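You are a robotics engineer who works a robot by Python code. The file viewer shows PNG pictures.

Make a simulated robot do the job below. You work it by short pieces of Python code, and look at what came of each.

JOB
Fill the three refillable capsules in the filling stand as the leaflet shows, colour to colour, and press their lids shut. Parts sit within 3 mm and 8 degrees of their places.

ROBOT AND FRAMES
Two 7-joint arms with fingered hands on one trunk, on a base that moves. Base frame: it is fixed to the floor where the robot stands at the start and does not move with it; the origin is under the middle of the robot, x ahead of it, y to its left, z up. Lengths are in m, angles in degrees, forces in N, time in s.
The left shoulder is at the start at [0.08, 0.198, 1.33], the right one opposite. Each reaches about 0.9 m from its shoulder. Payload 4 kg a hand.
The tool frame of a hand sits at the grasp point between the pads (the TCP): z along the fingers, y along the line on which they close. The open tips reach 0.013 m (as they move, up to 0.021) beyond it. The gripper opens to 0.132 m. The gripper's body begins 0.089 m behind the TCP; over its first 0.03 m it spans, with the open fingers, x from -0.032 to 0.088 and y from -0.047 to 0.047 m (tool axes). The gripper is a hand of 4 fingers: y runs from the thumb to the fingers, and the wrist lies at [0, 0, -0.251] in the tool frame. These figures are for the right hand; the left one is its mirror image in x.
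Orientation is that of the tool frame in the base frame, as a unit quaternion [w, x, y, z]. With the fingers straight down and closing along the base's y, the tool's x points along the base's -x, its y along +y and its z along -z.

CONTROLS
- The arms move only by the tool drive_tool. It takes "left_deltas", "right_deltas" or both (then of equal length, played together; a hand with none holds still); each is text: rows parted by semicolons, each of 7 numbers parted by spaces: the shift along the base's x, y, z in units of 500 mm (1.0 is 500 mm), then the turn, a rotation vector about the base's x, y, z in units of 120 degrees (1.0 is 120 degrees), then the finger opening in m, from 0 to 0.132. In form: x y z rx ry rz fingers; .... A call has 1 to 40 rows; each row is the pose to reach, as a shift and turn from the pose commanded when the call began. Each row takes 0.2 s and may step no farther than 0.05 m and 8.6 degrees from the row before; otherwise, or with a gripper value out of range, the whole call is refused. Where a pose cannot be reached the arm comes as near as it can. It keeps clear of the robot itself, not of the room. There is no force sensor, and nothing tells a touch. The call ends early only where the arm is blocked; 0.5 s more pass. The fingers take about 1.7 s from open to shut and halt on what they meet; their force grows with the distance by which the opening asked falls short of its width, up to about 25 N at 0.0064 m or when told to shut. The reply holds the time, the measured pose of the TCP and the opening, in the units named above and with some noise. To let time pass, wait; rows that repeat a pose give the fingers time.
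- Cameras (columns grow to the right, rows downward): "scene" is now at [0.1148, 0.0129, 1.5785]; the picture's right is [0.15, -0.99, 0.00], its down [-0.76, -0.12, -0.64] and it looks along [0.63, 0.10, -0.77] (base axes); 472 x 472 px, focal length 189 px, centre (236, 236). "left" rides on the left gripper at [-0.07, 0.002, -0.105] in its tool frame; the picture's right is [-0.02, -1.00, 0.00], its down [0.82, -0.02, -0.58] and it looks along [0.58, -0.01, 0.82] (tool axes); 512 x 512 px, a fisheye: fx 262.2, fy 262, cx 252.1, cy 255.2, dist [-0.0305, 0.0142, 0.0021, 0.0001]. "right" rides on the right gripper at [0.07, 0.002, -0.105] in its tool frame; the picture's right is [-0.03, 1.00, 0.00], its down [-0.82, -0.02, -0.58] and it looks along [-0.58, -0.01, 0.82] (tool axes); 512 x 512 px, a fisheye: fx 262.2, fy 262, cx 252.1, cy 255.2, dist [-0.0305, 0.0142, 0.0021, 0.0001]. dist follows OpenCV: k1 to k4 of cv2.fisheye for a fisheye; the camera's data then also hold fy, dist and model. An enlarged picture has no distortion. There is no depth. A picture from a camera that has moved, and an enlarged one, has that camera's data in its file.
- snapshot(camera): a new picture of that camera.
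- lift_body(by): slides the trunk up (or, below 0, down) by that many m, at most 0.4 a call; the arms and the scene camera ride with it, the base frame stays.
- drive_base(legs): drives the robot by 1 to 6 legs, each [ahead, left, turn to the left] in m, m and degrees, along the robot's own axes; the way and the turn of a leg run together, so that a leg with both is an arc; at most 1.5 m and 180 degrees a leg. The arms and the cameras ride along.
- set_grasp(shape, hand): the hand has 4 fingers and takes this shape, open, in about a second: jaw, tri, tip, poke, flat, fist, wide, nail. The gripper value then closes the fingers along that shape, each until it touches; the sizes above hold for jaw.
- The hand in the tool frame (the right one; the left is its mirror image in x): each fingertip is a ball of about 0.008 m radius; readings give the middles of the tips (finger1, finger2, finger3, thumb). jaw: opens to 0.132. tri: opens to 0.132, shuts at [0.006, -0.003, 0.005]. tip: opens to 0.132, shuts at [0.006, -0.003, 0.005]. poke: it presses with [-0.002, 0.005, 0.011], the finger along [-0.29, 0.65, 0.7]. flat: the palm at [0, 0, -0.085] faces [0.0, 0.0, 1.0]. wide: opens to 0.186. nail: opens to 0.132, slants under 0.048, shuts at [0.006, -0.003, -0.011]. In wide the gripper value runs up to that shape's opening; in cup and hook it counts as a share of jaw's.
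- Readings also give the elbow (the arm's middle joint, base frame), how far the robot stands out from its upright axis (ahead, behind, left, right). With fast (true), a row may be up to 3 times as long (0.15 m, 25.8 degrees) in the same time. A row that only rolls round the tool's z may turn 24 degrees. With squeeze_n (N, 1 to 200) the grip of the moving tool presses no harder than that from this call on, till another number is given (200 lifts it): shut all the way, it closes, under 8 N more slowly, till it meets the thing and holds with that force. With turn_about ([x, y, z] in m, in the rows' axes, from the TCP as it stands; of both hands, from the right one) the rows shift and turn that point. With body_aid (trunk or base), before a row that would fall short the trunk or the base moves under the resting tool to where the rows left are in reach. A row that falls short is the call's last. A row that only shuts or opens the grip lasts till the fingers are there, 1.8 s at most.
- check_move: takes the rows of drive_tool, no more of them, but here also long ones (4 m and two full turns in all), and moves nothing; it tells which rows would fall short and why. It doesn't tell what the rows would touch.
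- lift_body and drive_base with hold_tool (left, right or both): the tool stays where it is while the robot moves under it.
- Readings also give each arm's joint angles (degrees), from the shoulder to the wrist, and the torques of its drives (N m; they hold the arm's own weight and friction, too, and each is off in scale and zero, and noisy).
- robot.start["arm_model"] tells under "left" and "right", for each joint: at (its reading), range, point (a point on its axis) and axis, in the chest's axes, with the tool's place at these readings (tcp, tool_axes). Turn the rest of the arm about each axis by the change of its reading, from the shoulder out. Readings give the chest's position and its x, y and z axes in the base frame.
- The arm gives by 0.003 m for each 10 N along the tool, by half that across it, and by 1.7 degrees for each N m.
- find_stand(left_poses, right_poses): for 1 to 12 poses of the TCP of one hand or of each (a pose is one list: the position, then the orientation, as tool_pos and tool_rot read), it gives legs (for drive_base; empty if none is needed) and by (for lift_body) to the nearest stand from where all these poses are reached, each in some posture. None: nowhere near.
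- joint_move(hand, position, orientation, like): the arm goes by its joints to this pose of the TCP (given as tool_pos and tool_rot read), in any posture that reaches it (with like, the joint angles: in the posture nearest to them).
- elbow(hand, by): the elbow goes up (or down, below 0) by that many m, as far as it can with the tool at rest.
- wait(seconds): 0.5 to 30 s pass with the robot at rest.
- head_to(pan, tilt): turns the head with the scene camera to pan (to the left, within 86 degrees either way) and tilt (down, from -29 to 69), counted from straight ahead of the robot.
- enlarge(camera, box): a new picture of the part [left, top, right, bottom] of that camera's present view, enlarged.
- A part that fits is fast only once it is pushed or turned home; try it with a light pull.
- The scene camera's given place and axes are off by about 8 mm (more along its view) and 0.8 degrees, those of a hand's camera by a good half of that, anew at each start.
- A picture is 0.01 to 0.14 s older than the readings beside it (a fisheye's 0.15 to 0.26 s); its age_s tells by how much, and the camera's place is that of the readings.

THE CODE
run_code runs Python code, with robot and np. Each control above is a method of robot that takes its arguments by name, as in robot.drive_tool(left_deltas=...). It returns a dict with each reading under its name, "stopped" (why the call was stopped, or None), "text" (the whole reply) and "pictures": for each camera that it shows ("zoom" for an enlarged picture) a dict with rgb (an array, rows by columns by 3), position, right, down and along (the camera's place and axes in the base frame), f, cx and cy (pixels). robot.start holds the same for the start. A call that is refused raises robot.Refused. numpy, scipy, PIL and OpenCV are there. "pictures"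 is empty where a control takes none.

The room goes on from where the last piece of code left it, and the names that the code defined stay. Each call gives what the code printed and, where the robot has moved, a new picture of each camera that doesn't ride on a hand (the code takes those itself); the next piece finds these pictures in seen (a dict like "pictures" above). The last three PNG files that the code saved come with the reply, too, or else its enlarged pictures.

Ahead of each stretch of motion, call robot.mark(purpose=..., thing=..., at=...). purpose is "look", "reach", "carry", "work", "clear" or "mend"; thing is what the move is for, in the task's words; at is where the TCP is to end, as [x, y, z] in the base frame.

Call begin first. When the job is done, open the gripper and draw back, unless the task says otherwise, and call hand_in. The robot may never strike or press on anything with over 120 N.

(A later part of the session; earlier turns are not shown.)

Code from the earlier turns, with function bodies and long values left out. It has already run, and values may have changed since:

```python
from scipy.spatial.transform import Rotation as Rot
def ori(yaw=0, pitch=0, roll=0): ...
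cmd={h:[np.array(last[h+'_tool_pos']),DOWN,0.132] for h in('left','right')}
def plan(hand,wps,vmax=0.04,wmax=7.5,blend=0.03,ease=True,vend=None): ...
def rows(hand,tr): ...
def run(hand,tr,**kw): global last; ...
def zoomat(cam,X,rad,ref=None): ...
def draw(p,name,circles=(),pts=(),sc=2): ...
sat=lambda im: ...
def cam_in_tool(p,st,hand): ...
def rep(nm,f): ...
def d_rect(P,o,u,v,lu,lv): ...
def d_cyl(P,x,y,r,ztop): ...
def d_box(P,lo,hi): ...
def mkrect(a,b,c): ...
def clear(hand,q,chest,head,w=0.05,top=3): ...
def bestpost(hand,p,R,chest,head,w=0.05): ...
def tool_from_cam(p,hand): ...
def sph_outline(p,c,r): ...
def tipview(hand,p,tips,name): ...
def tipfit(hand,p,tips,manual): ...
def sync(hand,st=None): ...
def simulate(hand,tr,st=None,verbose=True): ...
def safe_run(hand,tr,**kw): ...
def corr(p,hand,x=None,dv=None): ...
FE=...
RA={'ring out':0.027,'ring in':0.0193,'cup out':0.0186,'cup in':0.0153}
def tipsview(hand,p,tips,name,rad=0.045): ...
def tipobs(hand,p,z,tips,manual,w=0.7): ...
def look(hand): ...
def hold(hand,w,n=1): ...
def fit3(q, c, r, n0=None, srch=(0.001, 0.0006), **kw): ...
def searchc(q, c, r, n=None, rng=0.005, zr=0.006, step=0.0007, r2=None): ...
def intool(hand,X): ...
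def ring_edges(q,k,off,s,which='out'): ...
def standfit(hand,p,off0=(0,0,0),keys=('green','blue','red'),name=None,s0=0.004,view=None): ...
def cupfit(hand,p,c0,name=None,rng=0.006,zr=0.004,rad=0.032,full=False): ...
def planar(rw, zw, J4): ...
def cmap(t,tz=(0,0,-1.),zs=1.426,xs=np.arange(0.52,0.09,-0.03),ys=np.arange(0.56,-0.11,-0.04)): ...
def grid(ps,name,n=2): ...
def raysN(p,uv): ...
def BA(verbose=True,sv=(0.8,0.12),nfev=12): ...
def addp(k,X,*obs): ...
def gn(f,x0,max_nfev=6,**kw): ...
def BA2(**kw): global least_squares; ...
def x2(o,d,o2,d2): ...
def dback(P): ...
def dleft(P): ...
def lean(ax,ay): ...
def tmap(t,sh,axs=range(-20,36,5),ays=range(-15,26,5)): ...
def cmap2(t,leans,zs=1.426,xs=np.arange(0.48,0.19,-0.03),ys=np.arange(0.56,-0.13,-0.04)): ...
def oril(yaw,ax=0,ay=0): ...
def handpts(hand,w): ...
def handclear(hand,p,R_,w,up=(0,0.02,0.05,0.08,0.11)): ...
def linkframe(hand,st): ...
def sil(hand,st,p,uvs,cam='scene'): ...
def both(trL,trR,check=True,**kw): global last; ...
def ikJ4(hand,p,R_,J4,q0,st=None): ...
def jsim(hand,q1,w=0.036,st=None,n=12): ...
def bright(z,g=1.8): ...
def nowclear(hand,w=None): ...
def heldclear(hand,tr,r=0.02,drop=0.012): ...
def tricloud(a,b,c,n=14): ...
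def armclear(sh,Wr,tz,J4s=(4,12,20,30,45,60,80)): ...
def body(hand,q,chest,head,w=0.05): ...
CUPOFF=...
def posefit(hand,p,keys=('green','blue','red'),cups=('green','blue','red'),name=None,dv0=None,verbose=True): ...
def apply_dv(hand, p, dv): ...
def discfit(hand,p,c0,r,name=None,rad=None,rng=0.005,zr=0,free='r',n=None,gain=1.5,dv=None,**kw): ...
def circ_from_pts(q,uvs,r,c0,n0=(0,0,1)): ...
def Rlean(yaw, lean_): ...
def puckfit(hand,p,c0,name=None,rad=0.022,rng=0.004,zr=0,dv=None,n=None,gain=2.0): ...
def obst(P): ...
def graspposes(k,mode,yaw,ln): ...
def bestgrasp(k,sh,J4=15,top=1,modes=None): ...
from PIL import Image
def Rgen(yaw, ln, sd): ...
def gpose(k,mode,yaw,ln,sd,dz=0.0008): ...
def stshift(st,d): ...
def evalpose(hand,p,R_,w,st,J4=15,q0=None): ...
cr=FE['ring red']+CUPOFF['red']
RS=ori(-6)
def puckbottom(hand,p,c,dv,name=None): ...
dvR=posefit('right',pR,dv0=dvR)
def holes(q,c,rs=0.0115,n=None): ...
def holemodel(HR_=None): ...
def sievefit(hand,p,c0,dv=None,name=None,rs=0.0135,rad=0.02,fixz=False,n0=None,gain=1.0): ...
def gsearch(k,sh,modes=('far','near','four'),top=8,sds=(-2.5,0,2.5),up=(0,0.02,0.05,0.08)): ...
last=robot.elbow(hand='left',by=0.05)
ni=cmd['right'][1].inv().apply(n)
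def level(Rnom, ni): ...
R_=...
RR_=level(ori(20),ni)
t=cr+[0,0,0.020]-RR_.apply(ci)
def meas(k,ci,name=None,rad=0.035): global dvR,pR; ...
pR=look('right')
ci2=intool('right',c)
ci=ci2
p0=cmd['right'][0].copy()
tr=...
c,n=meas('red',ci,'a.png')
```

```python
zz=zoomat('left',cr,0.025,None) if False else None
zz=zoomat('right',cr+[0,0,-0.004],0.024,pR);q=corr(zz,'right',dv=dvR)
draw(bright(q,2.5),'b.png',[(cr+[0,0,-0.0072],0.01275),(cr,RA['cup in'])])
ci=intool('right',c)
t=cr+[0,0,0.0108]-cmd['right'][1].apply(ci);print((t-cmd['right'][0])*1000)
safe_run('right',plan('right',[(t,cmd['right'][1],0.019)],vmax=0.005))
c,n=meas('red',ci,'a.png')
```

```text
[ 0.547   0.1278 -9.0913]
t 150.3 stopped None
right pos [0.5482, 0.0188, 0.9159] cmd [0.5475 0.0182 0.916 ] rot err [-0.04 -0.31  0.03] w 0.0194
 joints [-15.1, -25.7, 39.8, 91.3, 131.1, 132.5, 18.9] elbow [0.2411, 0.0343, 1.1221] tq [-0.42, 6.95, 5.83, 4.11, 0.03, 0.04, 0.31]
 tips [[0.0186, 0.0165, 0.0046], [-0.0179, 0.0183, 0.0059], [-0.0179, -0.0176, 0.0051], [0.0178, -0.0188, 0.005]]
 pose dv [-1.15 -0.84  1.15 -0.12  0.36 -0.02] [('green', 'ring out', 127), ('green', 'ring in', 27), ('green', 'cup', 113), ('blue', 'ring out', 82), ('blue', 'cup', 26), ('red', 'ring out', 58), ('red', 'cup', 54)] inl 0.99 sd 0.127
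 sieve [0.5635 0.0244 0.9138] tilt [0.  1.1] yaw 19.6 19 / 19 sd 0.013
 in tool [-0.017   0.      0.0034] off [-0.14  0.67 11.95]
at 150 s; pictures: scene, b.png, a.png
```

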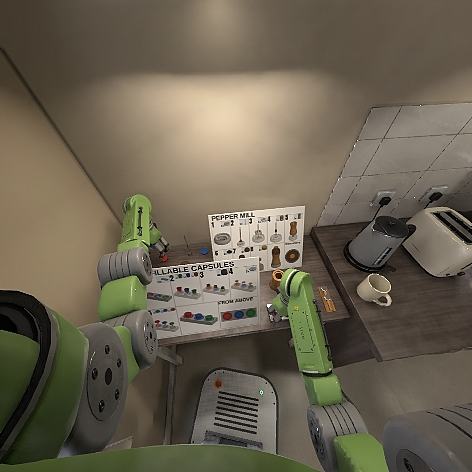

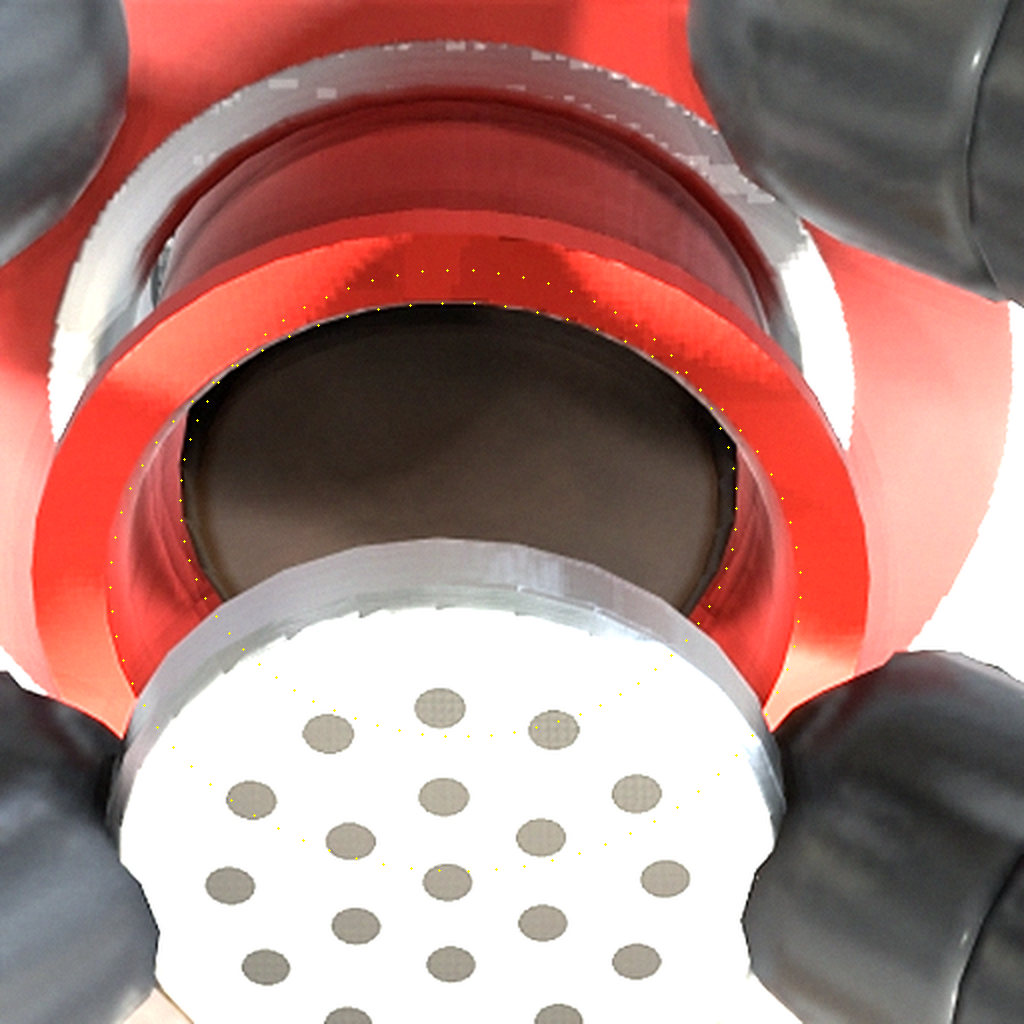

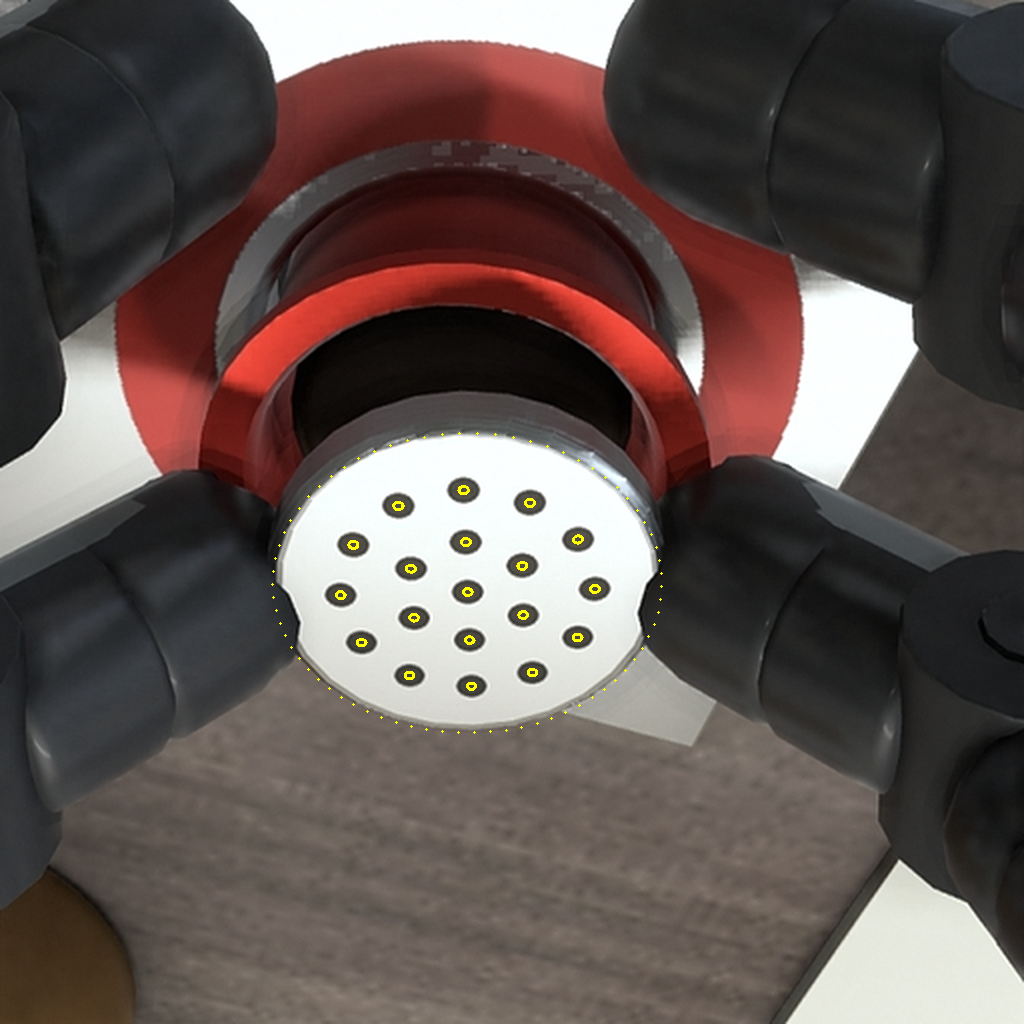

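```python
t=cmd['right'][0]+[0.0001,-0.0004,0.0016];R_=cmd['right'][1]
run('right',[(t,R_,0.019)])
c,n=meas('red',ci)
if np.linalg.norm((c-cr)[:2])<0.001 and (c-cr)[2]<0.014:
    robot.mark(purpose='clear',thing='sieve in the red cup',at=cmd['right'][0].round(3).tolist())
    run('right',hold('right',0.046,1))
    pR=look('right');dvR=posefit('right',pR,dv0=dvR);apply_dv('right',pR,dvR)
    zz=zoomat('right',cr,0.03,pR);Image.fromarray(zz['rgb'].astype(np.uint8)).resize((1024,1024),Image.BICUBIC).save('a.png')
    try: c,n=sievefit('right',pR,cr+[0,0,-0.003],dv=dvR);print((c-cr)*1000)
    except Exception as e: print(e)
```

```text
t 150.8 stopped None
right pos [0.5481, 0.0186, 0.9162] cmd [0.5476 0.0182 0.9188] rot err [ 0.08 -0.42  0.  ] w 0.0194
 joints [-15.0, -25.8, 39.9, 91.3, 131.0, 132.6, 18.7] elbow [0.2411, 0.0343, 1.1221] tq [0.09, 6.77, 7.53, 4.48, -0.36, 0.01, 0.25]
 tips [[0.0186, 0.0165, 0.0046], [-0.0179, 0.0183, 0.0059], [-0.0179, -0.0176, 0.0051], [0.0178, -0.0188, 0.005]]
 pose dv [-1.63 -0.58  0.34 -0.16  0.06 -0.05] [('green', 'ring out', 107), ('green', 'ring in', 22), ('green', 'cup', 113), ('blue', 'ring out', 83), ('blue', 'ring in', 15), ('blue', 'cup', 26), ('red', 'ring out', 60), ('red', 'ring in', 10), ('red', 'cup', 33)] inl 0.98 sd 0.118
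 sieve [0.5636 0.0243 0.9137] tilt [-0.2  1. ] yaw 19.6 19 / 19 sd 0.016
 in tool [-0.017   0.      0.0035] off [-0.01  0.5  11.83]
t 152.1 stopped None
right pos [0.5494, 0.0177, 0.9166] cmd [0.5476 0.0185 0.9172] rot err [ 0.2  -0.18  0.02] w 0.0453
 joints [-15.0, -25.8, 40.0, 91.3, 130.9, 132.7, 18.6] elbow [0.2411, 0.0343, 1.1221] tq [0.02, 7.5, 6.92, 4.32, -0.25, 0.01, 0.3]
 tips [[0.0178, 0.0302, 0.0053], [-0.0183, 0.0302, 0.0044], [-0.0181, -0.0297, 0.0051], [0.0181, -0.0302, 0.004]]
 pose dv [-0.38 -0.43 -0.26 -0.1   0.14  0.01] [('green', 'ring out', 112), ('green', 'ring in', 24), ('green', 'cup', 112), ('blue', 'ring out', 91), ('red', 'ring out', 110), ('red', 'ring in', 47), ('red', 'cup', 94)] inl 0.97 sd 0.126
 sieve [0.564  0.0241 0.8979] tilt [ 0.2 -0. ] yaw 20.7 19 / 19 sd 0.013
[ 0.3784  0.3747 -3.9242]
at 152 s; pictures: scene, a.png
```

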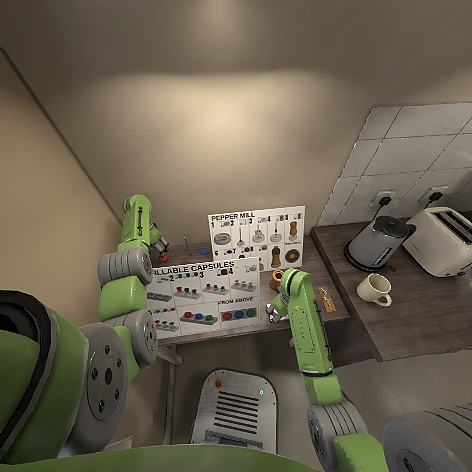

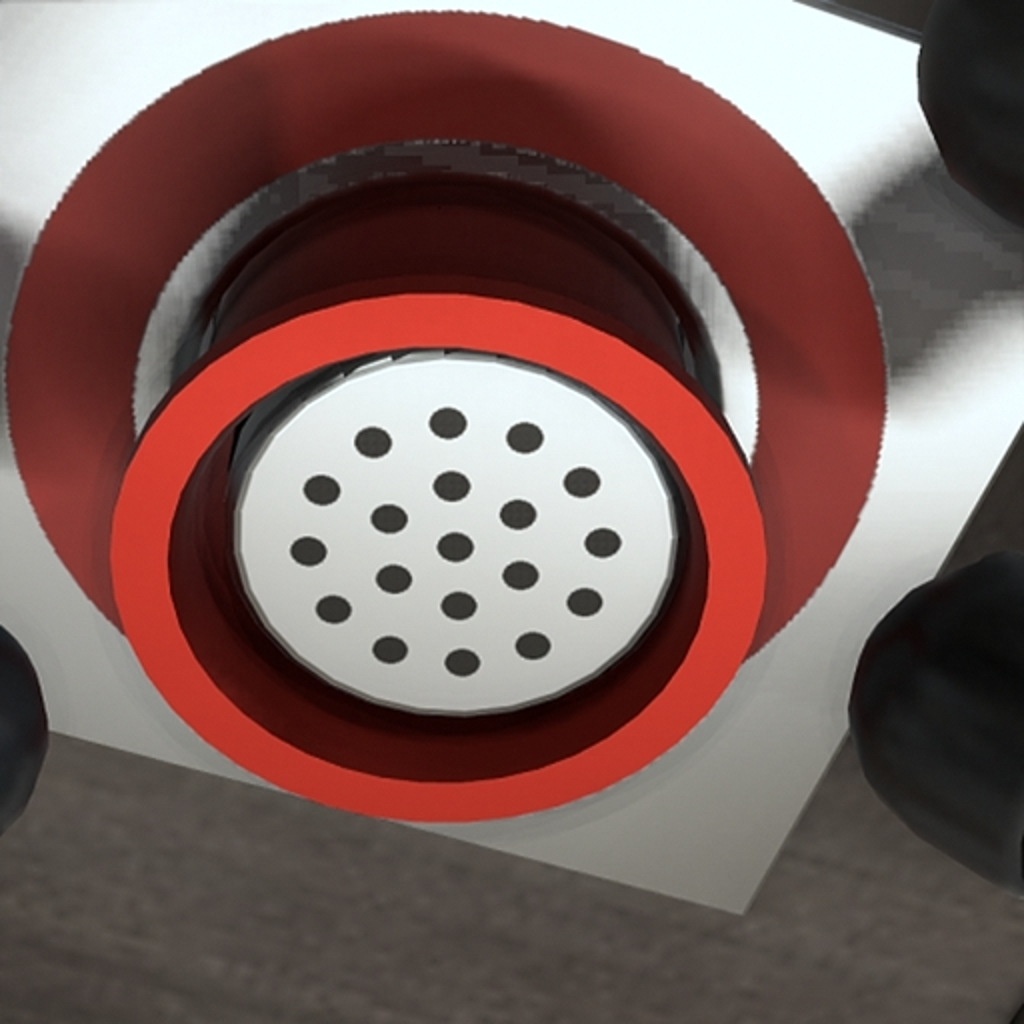

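```python
GS=np.array([-0.0178,0.0,0.0036])
def pick_sieve(k,nm):
    global pR,c,n,ci,ni
    tS=FE['sieve%d'%k]-RS.apply(GS)
    robot.mark(purpose='reach',thing=nm,at=tS.round(3).tolist())
    p0=cmd['right'][0].copy();R0=cmd['right'][1]
    tr=plan('right',[(p0+[0,-0.008,0.033],R0,0.044),(np.r_[tS[0]-0.004,tS[1]+0.03,0.948],RS,0.036),(tS+[0,0,0.036],RS,0.036),(tS+[0,0,0.016],RS,0.036)],vmax=0.035)
    simulate('right',tr,verbose=False);safe_run('right',tr)
    pR=look('right');c,n=sievefit('right',pR,FE['sieve%d'%k]);print(intool('right',c))
    t=c-RS.apply(GS)
    safe_run('right',plan('right',[(t+[0,0,0.006],RS,0.036),(t,RS,0.036)],vmax=0.008))
    pR=look('right');c,n=sievefit('right',pR,c,name='a.png',rad=0.035);ci=intool('right',c);print(ci,'err',(ci-GS)*1000)
pick_sieve(1,'second sieve');nowclear('left')
```

```text
worst (0.018, 'cups', 'tip', 0)
t 154.8 stopped None
right pos [0.5755, -0.2082, 0.8955] cmd [ 0.5736 -0.2075  0.8974] rot err [ 0.1  -0.23  0.27] w 0.036
 joints [18.5, -2.5, 31.5, 71.2, 136.8, 124.5, 16.3] elbow [0.3242, -0.0278, 1.1323] tq [-0.65, 16.26, 8.1, 4.51, -0.08, -0.06, 0.38]
 tips [[0.0174, 0.0262, 0.006], [-0.0178, 0.0263, 0.0046], [-0.0179, -0.0254, 0.0062], [0.0194, -0.0259, 0.0047]]
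 sieve [ 0.5935 -0.2102  0.8776] tilt [-0.1  0. ] yaw 53.9 19 / 19 sd 0.011
[-0.0186 -0.0014  0.0195]
t 155.7 stopped None
right pos [0.5752, -0.2111, 0.8803] cmd [ 0.5758 -0.2084  0.8812] rot err [-0.34  0.02 -0.19] w 0.036
 joints [18.4, -1.4, 29.1, 70.2, 138.6, 120.6, 19.0] elbow [0.3223, -0.0286, 1.1261] tq [-0.54, 15.14, 8.04, 4.83, -0.18, 0.03, 0.36]
 tips [[0.0174, 0.0262, 0.006], [-0.0178, 0.0263, 0.0046], [-0.0179, -0.0254, 0.0062], [0.0194, -0.0259, 0.0047]]
 sieve [ 0.5927 -0.2116  0.8774] tilt [-0.1 -0. ] yaw 53.8 19 / 19 sd 0.012
[-0.018   0.0011  0.0041] err [-0.237   1.0583  0.4799]
 clear now [(0.03, 'back', 'wrist'), (0.048, 'leaf', 'elbow'), (0.068, 'mbase', 'tip')] trunk [-0.836, 0.004]
at 156 s; pictures: scene, a.png
```

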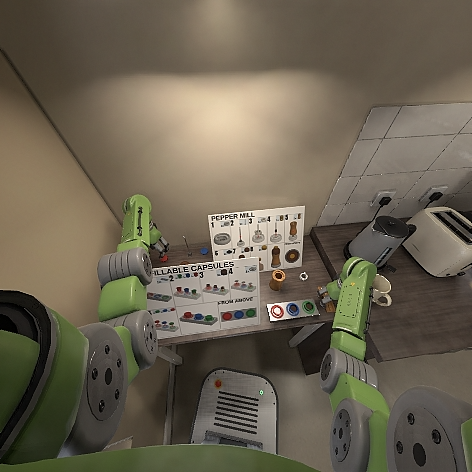

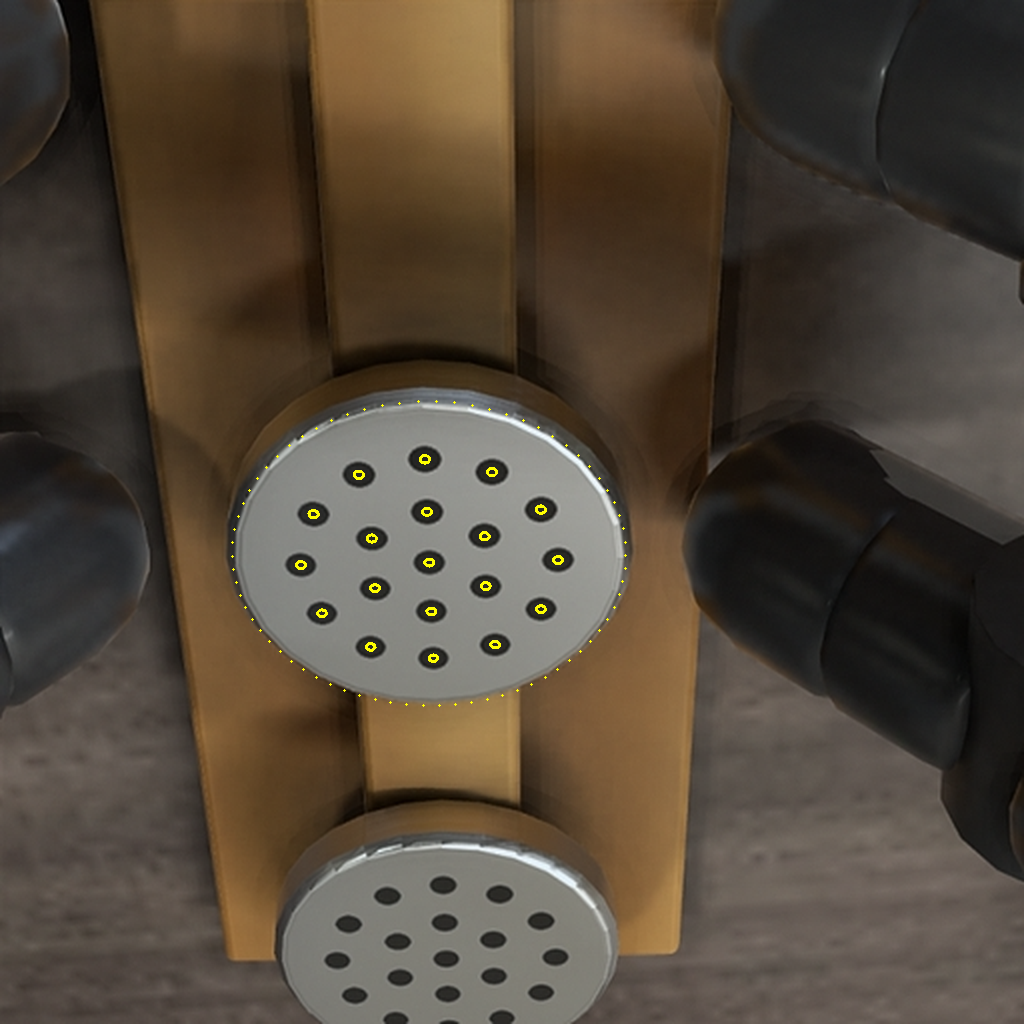

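```python
def pinch_sieve():
    global pR,c,n,ci,ni
    t=cmd['right'][0]+cmd['right'][1].apply([0,0.5*(ci-GS)[1],max(0,(ci-GS)[2])]);R_=cmd['right'][1]
    run('right',[(t,R_,0.0195)]*4,squeeze_n=5)
    pR=look('right');c,n=sievefit('right',pR,c,name='a.png',rad=0.035);ci=intool('right',c);ni=cmd['right'][1].inv().apply(n);print(ci)
    tp=np.array(last['right_fingertips']);return np.degrees(np.arccos(n[2]))<4 and tp[0,1]-tp[3,1]>0.030
def carry_sieve(k,yaw,nm):
    global c,n,ci,ni,cc
    cc=FE['ring '+k]+CUPOFF[k];RR_=level(ori(yaw),ni);t=cc+[0,0,0.020]-RR_.apply(ci)
    robot.mark(purpose='carry',thing=nm,at=(t-[0,0,0.007]).round(3).tolist())
    p0=cmd['right'][0].copy();w=cmd['right'][2]
    tr=plan('right',[(p0+[0,0,0.012],RS,w)],vmax=0.008,ease=False)
    keep=list(cmd['right']);cmd['right']=list(tr[-1])
    tr+=plan('right',[(p0+[-0.003,0.004,0.06],RS,w),(t+[0,-0.025,0.02],RR_,w),(t+[0,0,0.006],RR_,w),(t,RR_,w)],vmax=0.03)
    cmd['right']=keep
    simulate('right',tr,verbose=False);safe_run('right',tr)
    c,n=meas(k,ci,'b.png');ci=intool('right',c);ni=cmd['right'][1].inv().apply(n)
if pinch_sieve(): carry_sieve('blue',0,'second sieve to the blue cup')
```

```text
t 157.3 stopped None
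right pos [0.5753, -0.2104, 0.8807] cmd [ 0.5747 -0.2102  0.881 ] rot err [-0.   -0.11  0.1 ] w 0.0214
 joints [18.2, -1.5, 29.0, 70.3, 138.6, 120.5, 19.2] elbow [0.3223, -0.0286, 1.1261] tq [-0.2, 15.13, 7.57, 4.26, -0.21, -0.01, 0.31]
 tips [[0.0179, 0.0117, 0.0017], [-0.0188, 0.0203, 0.0054], [-0.018, -0.0177, 0.0047], [0.0195, -0.0138, 0.0031]]
 sieve [ 0.5924 -0.2094  0.878 ] tilt [-0.4  0.2] yaw 54.2 19 / 20 sd 0.013
[-0.0165  0.0005  0.0031]
at 157 s; pictures: scene, a.png
```

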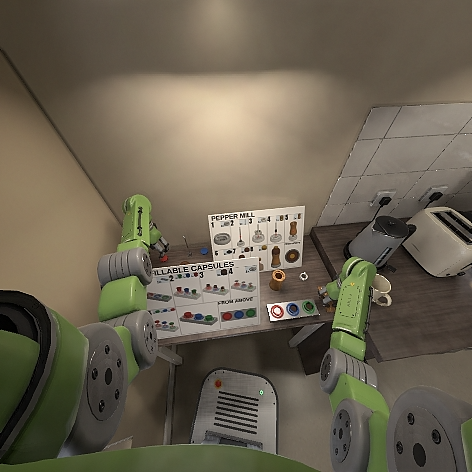

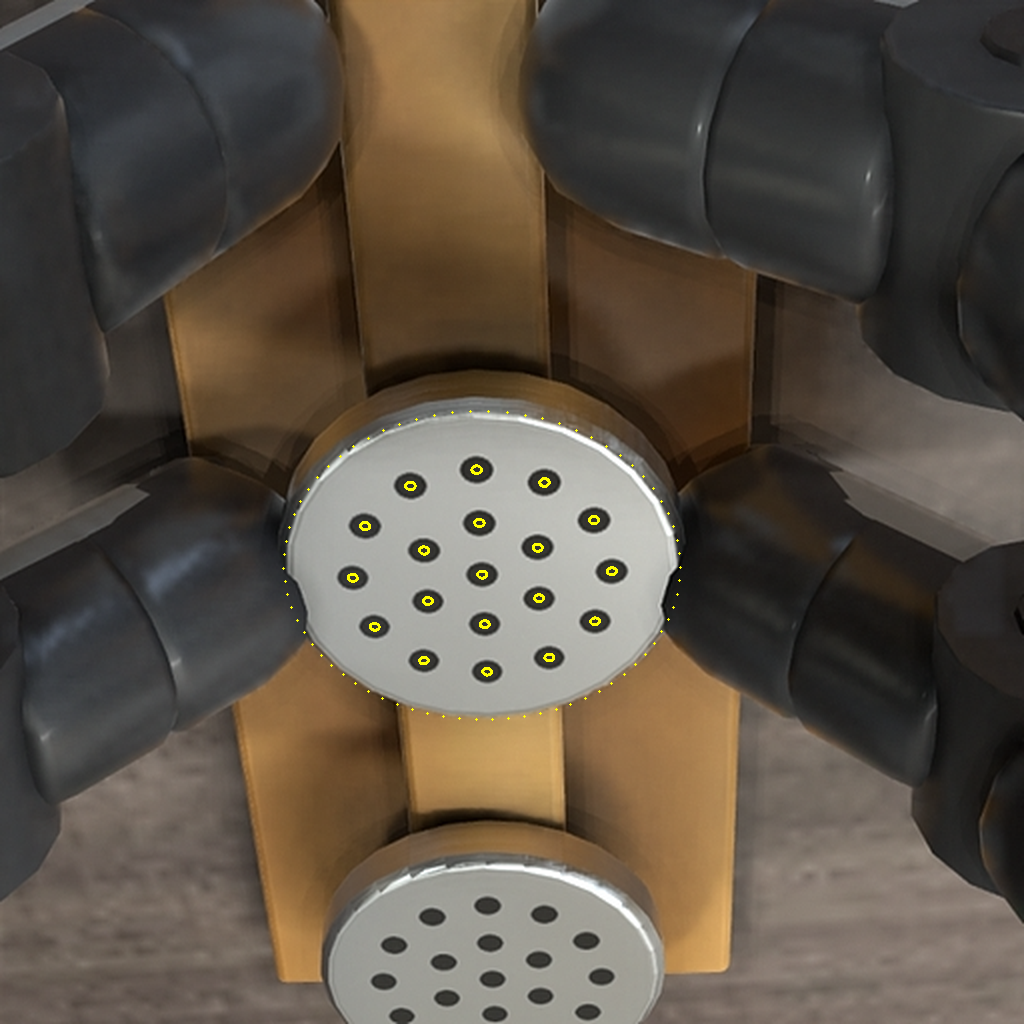

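```python
s2_before,_=sievefit('right',pR,FE['sieve2'])
robot.mark(purpose='carry',thing='second sieve to the blue cup',at=[0.545,-0.042,0.917])
p0=cmd['right'][0].copy()
safe_run('right',plan('right',[(p0+[0,0,0.008],RS,0.0195),(p0+[0,0.001,0.02],RS,0.0195)],vmax=0.008))
pR=look('right');c,n=sievefit('right',pR,cmd['right'][0]+cmd['right'][1].apply(ci),name='a.png',rad=0.04);ci=intool('right',c);ni=cmd['right'][1].inv().apply(n);print(ci)
try: s2,_=sievefit('right',pR,FE['sieve2']);print((s2-s2_before)*1000)
except Exception as e: print(e)
```

```text
sieve [ 0.6332 -0.2145  0.8777] tilt [-0. -0.] yaw 54.5 19 / 19 sd 0.010
t 158.6 stopped None
right pos [0.5745, -0.2087, 0.9006] cmd [ 0.5759 -0.2072  0.901 ] rot err [ 0.22 -0.13  0.27] w 0.0186
 joints [18.5, -2.7, 32.2, 71.4, 136.0, 125.6, 15.6] elbow [0.3212, -0.0322, 1.1325] tq [-0.17, 15.7, 8.04, 4.31, -0.27, 0.01, 0.28]
 tips [[0.0174, 0.0175, 0.0051], [-0.0184, 0.0187, 0.0059], [-0.0183, -0.0199, 0.0057], [0.0192, -0.0172, 0.0044]]
 sieve [ 0.5929 -0.2103  0.8966] tilt [-0.7 -0.6] yaw 54.7 19 / 22 sd 0.014
[-0.0164 -0.0005  0.0049]
 sieve [ 0.6343 -0.2152  0.8779] tilt [ 0. -0.] yaw 54.3 19 / 22 sd 0.010
[ 1.1222 -0.6689  0.132 ]
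at 159 s; pictures: scene, a.png
```

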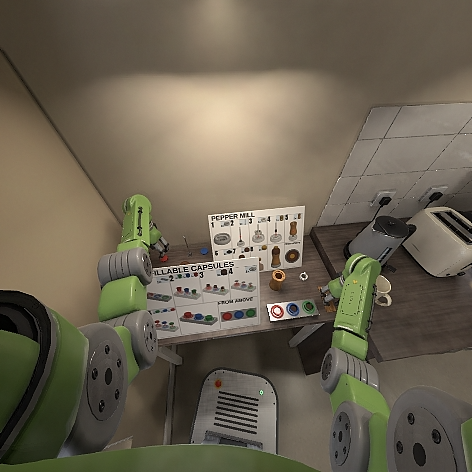

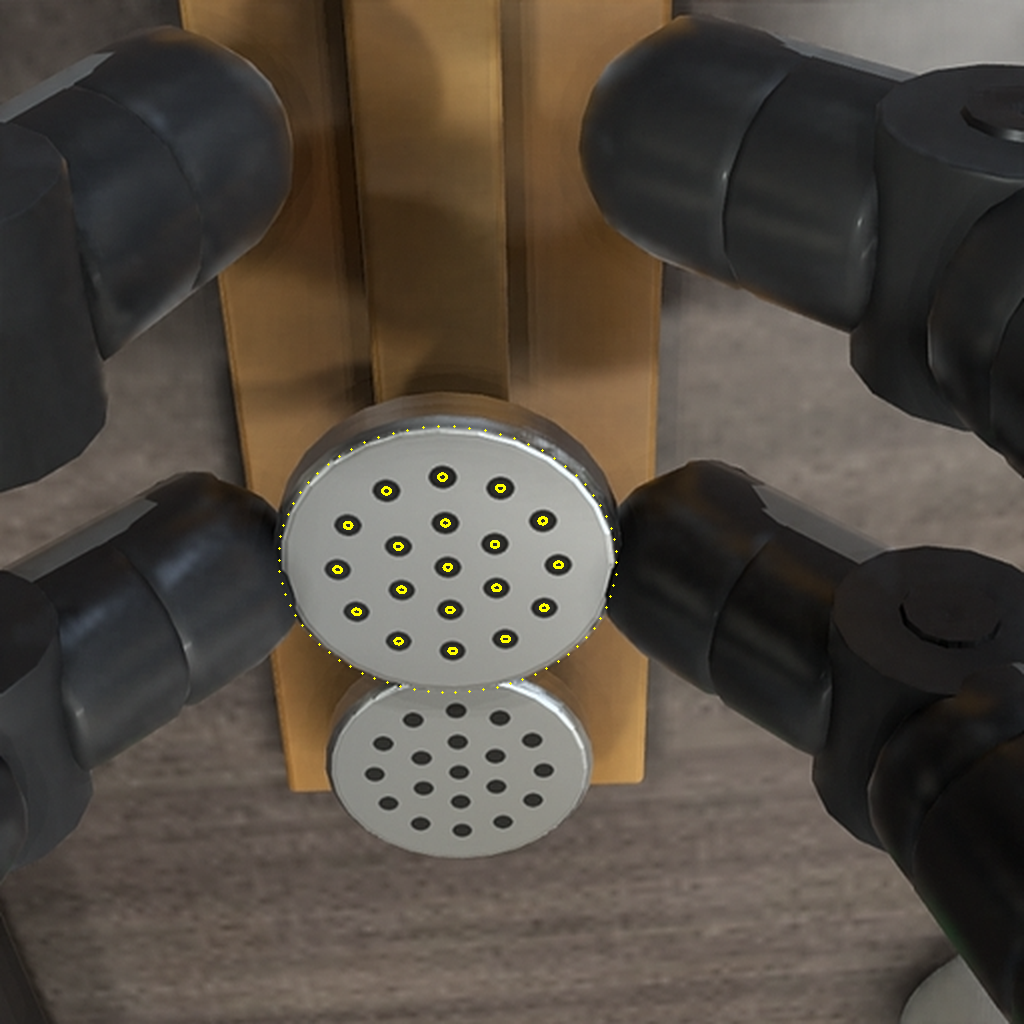

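```python
def carry_sieve(k,yaw):
    global c,n,ci,ni,cc
    cc=FE['ring '+k]+CUPOFF[k];RR_=level(ori(yaw),ni);t=cc+[0,0,0.020]-RR_.apply(ci)
    p0=cmd['right'][0].copy();w=cmd['right'][2]
    tr=plan('right',[(np.r_[p0[0]-0.008,p0[1]+0.012,0.944],RS,w),(t+[0,-0.022,0.018],RR_,w),(t+[0,0,0.006],RR_,w),(t,RR_,w)],vmax=0.03)
    simulate('right',tr,verbose=False);safe_run('right',tr)
    c,n=meas(k,ci,'b.png');ci=intool('right',c);ni=cmd['right'][1].inv().apply(n)
def lower_sieve(k):
    global c,n,ci,ni
    h=0.0112+(0.0053-ci[2])
    R_=cmd['right'][1];t=cc+[0,0,h]-R_.apply(ci);print('move',(t-cmd['right'][0])*1000)
    safe_run('right',plan('right',[(t,R_,cmd['right'][2])],vmax=0.005))
    c,n=meas(k,ci,'a.png');ci=intool('right',c)
def drop_sieve(k):
    global pR,dvR,c,n
    robot.mark(purpose='clear',thing='sieve in the %s cup'%k,at=cmd['right'][0].round(3).tolist())
    run('right',hold('right',0.046,1))
    pR=look('right');dvR=posefit('right',pR,dv0=dvR);apply_dv('right',pR,dvR)
    zz=zoomat('right',cc,0.03,pR);Image.fromarray(zz['rgb'].astype(np.uint8)).resize((1024,1024),Image.BICUBIC).save('c.png')
    try: c,n=sievefit('right',pR,cc+[0,0,-0.003],dv=dvR);print('in cup',(c-cc)*1000)
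    except Exception as e: print(e)
carry_sieve('blue',0);lower_sieve('blue')
```

```text
worst (0.011, 'cups', 'tip', 9)
t 161.2 stopped None
right pos [0.5443, -0.0418, 0.9251] cmd [ 0.5455 -0.0416  0.9269] rot err [-0.24 -0.15 -0.34] w 0.0193
 joints [-4.3, -23.6, 38.9, 92.1, 127.4, 137.1, 25.1] elbow [0.2502, 0.0325, 1.1202] tq [0.09, 7.91, 7.05, 4.24, -0.08, 0.07, 0.24]
 tips [[0.0174, 0.0175, 0.0051], [-0.0181, 0.0185, 0.0049], [-0.0185, -0.0188, 0.0048], [0.0192, -0.0172, 0.0044]]
 pose dv [-1.42 -0.51  0.83  0.02  0.39  0.01] [('green', 'ring out', 74), ('green', 'ring in', 35), ('blue', 'ring out', 60), ('blue', 'ring in', 20), ('blue', 'cup', 31), ('red', 'ring out', 71), ('red', 'ring in', 24)] inl 0.97 sd 0.089
 sieve [ 0.5586 -0.0416  0.9217] tilt [0.  0.3] yaw -0.1 19 / 19 sd 0.016
 in tool [-0.0161  0.      0.0038] off [-3.2   0.52 19.87]
move [ 3.2034 -0.5204 -7.1742]
t 162.3 stopped None
right pos [0.5463, -0.0428, 0.9182] cmd [ 0.5458 -0.042   0.9186] rot err [ 0.08 -0.31  0.1 ] w 0.019
 joints [-4.1, -22.6, 37.5, 91.6, 128.7, 135.4, 26.2] elbow [0.2516, 0.0292, 1.1186] tq [-0.5, 8.91, 7.2, 4.67, -0.09, -0.06, 0.35]
 tips [[0.0174, 0.0175, 0.0051], [-0.0181, 0.0195, 0.0059], [-0.0178, -0.0179, 0.0051], [0.0192, -0.0172, 0.0044]]
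 pose dv [-1.15 -2.66  0.51  0.02  0.28 -0.06] [('green', 'ring out', 69), ('green', 'ring in', 32), ('blue', 'ring out', 61), ('blue', 'cup', 27), ('red', 'ring out', 69), ('red', 'ring in', 30)] inl 0.98 sd 0.082
 sieve [ 0.5611 -0.0426  0.9151] tilt [-0.   0.6] yaw -0.1 19 / 19 sd 0.017
 in tool [-0.016   0.0001  0.0041] off [-0.75 -0.47 13.19]
at 162 s; pictures: scene, b.png, a.png
```

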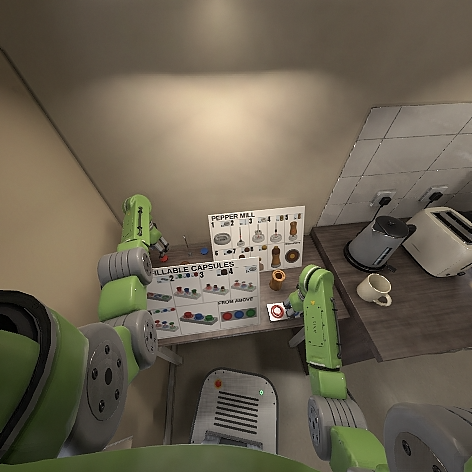

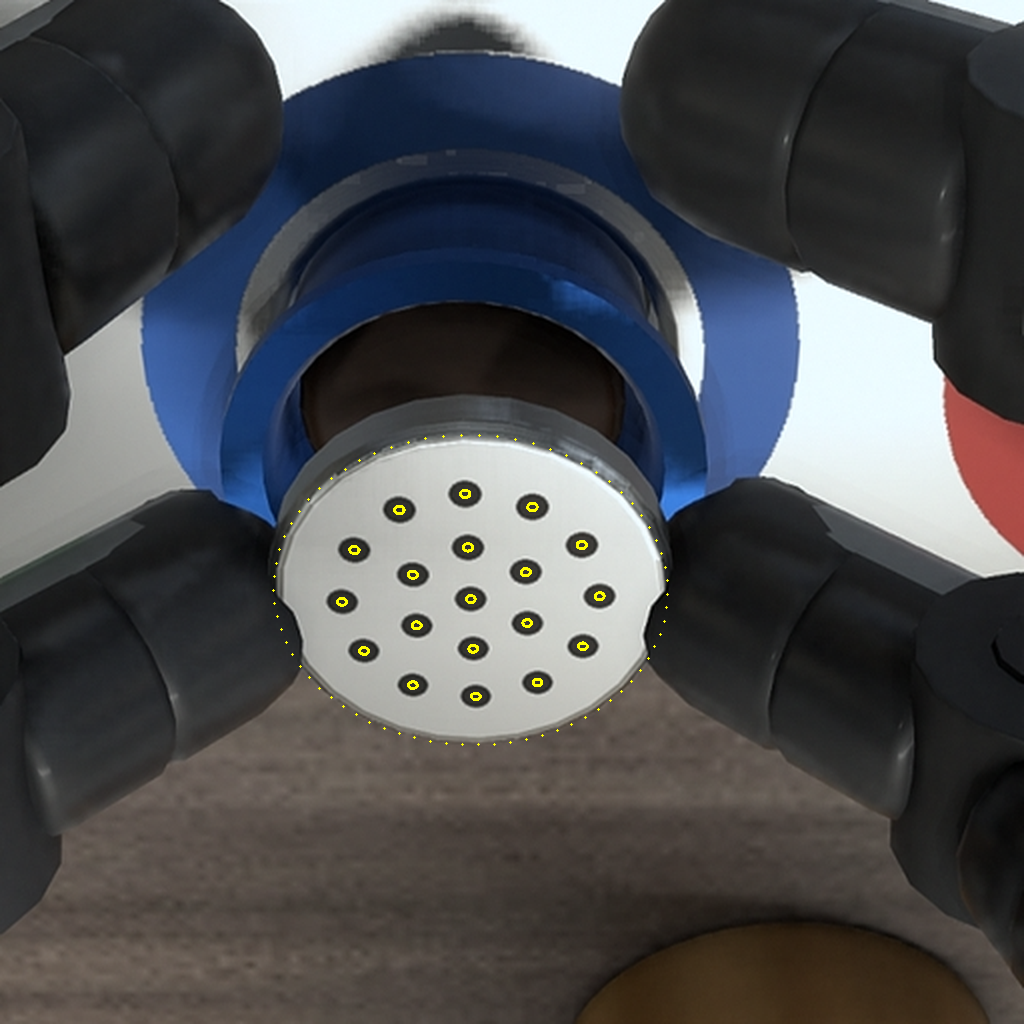

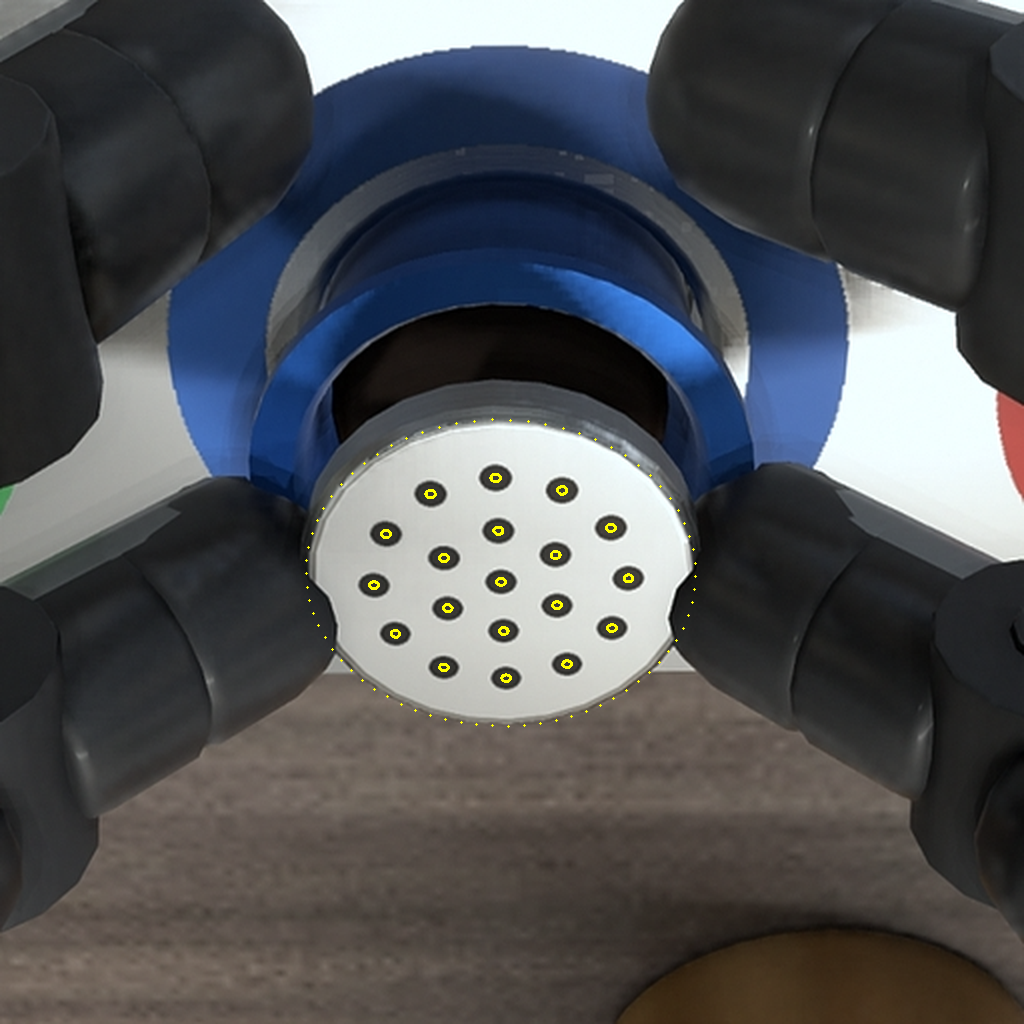

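```python
t=cmd['right'][0]+[0.001,0.0003,-0.0008];R_=cmd['right'][1]
run('right',[(t,R_,cmd['right'][2])])
c,n=meas('blue',ci)
if np.linalg.norm((c-cc)[:2])<0.001: drop_sieve('blue')
```

```text
t 162.9 stopped None
right pos [0.5481, -0.042, 0.9178] cmd [ 0.5462 -0.0423  0.9185] rot err [ 0.06 -0.27  0.04] w 0.0192
 joints [-4.4, -22.3, 37.2, 91.4, 128.8, 135.2, 26.6] elbow [0.252, 0.0258, 1.1206] tq [-0.34, 8.24, 7.07, 4.29, -0.25, -0.02, 0.3]
 tips [[0.0174, 0.0175, 0.0051], [-0.0188, 0.0186, 0.005], [-0.018, -0.0185, 0.0043], [0.0192, -0.0172, 0.0044]]
 pose dv [-3.42  0.11 -0.12  0.02  0.03  0.08] [('green', 'ring out', 72), ('green', 'ring in', 29), ('blue', 'ring out', 58), ('blue', 'cup', 27), ('red', 'ring out', 69), ('red', 'ring in', 31)] inl 0.99 sd 0.076
 sieve [ 0.5614 -0.042   0.9145] tilt [-0.2  0.8] yaw -0.1 19 / 19 sd 0.013
 in tool [-0.016   0.0001  0.0041] off [-0.42  0.11 12.68]
t 164.0 stopped None
right pos [0.548, -0.042, 0.9178] cmd [ 0.5455 -0.0419  0.9188] rot err [ 0.14 -0.04 -0.04] w 0.0459
 joints [-4.4, -22.3, 37.3, 91.4, 128.8, 135.2, 26.6] elbow [0.252, 0.0258, 1.1206] tq [-0.32, 8.14, 7.2, 4.68, -0.3, 0.02, 0.3]
 tips [[0.0182, 0.0316, 0.005], [-0.0177, 0.0312, 0.005], [-0.0182, -0.0306, 0.005], [0.0193, -0.0308, 0.0047]]
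 pose dv [-2.18  0.76 -0.48 -0.06  0.06  0.06] [('green', 'ring out', 73), ('green', 'ring in', 32), ('green', 'cup', 26), ('blue', 'ring out', 121), ('blue', 'ring in', 30), ('blue', 'cup', 57), ('red', 'ring out', 51), ('red', 'ring in', 24), ('red', 'cup', 30)] inl 0.97 sd 0.106
 sieve [ 0.5636 -0.0427  0.8979] tilt [0.1 0. ] yaw 0.5 19 / 19 sd 0.013
in cup [ 1.7863 -0.5525 -3.9815]
at 164 s; pictures: scene, c.png
```

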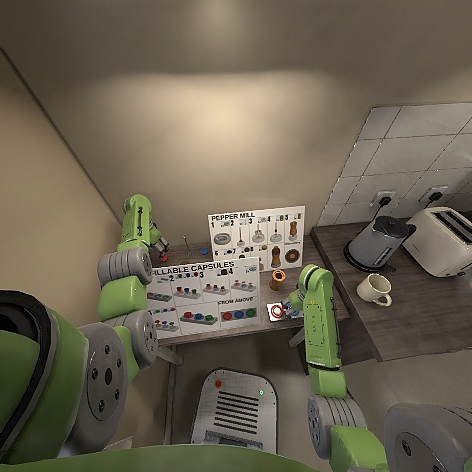

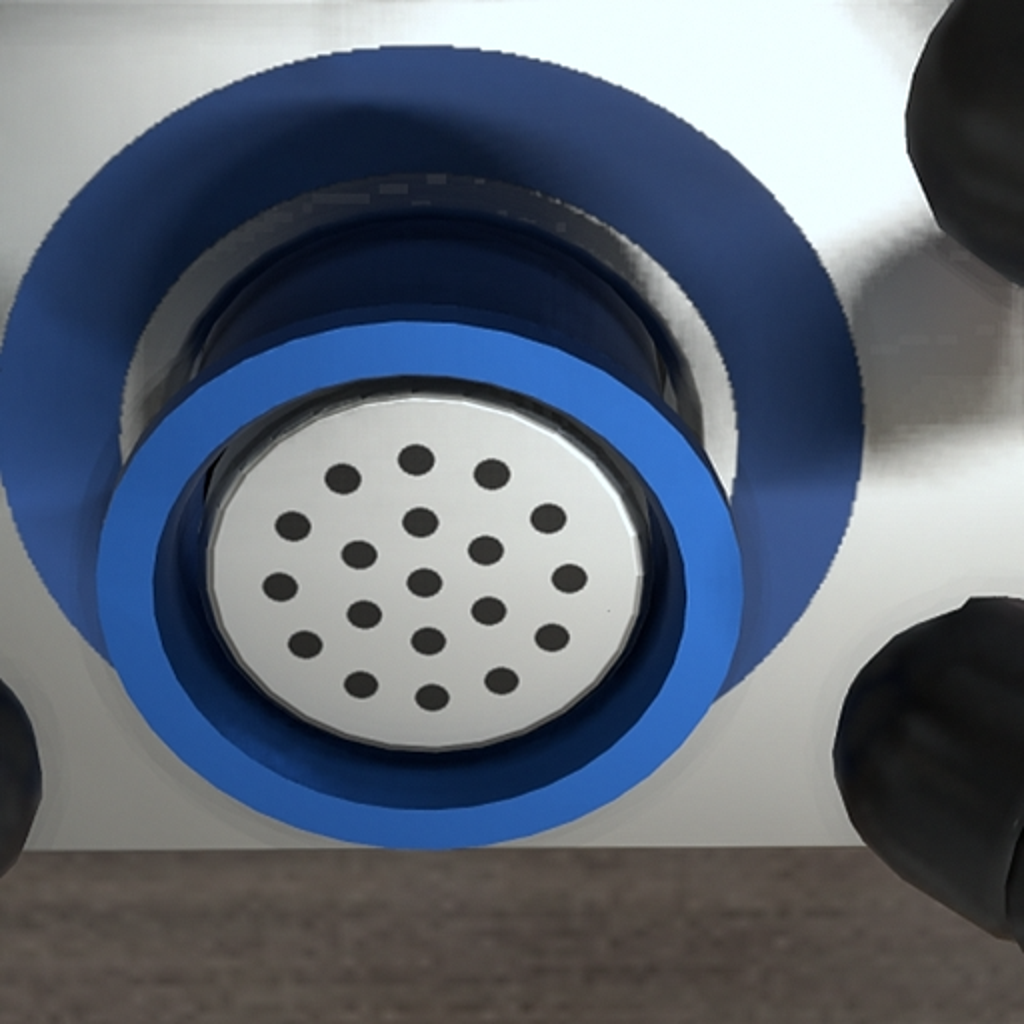

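```python
GS=np.array([-0.0183,0.0,0.0036])
pick_sieve(2,'third sieve')
```

```text
worst (0.017, 'counter', 'finger', 8)
t 166.2 stopped None
right pos [0.615, -0.215, 0.8968] cmd [ 0.6129 -0.212   0.8974] rot err [ 0.23 -0.01  0.5 ] w 0.0352
 joints [15.9, 6.8, 26.5, 65.4, 138.0, 122.3, 19.9] elbow [0.3582, -0.0438, 1.1384] tq [-0.49, 17.13, 8.64, 4.82, -0.22, -0.11, 0.32]
 tips [[0.0177, 0.0254, 0.0049], [-0.0182, 0.026, 0.0064], [-0.018, -0.0257, 0.0059], [0.0179, -0.0259, 0.0053]]
 sieve [ 0.6342 -0.2146  0.8779] tilt [-0.2  0.1] yaw 54.3 19 / 19 sd 0.010
[-0.018   0.0002  0.0208]
t 167.3 stopped None
right pos [0.6156, -0.2127, 0.8785] cmd [ 0.616  -0.2127  0.8815] rot err [0.23 0.1  0.04] w 0.0352
 joints [15.7, 7.6, 24.0, 64.4, 140.2, 118.3, 22.9] elbow [0.3536, -0.0435, 1.1368] tq [-0.44, 17.28, 8.72, 4.7, -0.16, -0.07, 0.35]
 tips [[0.0177, 0.0254, 0.0049], [-0.0182, 0.026, 0.0064], [-0.018, -0.0257, 0.0059], [0.0179, -0.0259, 0.0053]]
 sieve [ 0.6331 -0.2157  0.8747] tilt [-0.1  0. ] yaw 54.3 19 / 19 sd 0.013
[-0.0179 -0.0018  0.004 ] err [ 0.3873 -1.8017  0.4449]
at 167 s; pictures: scene, a.png
```

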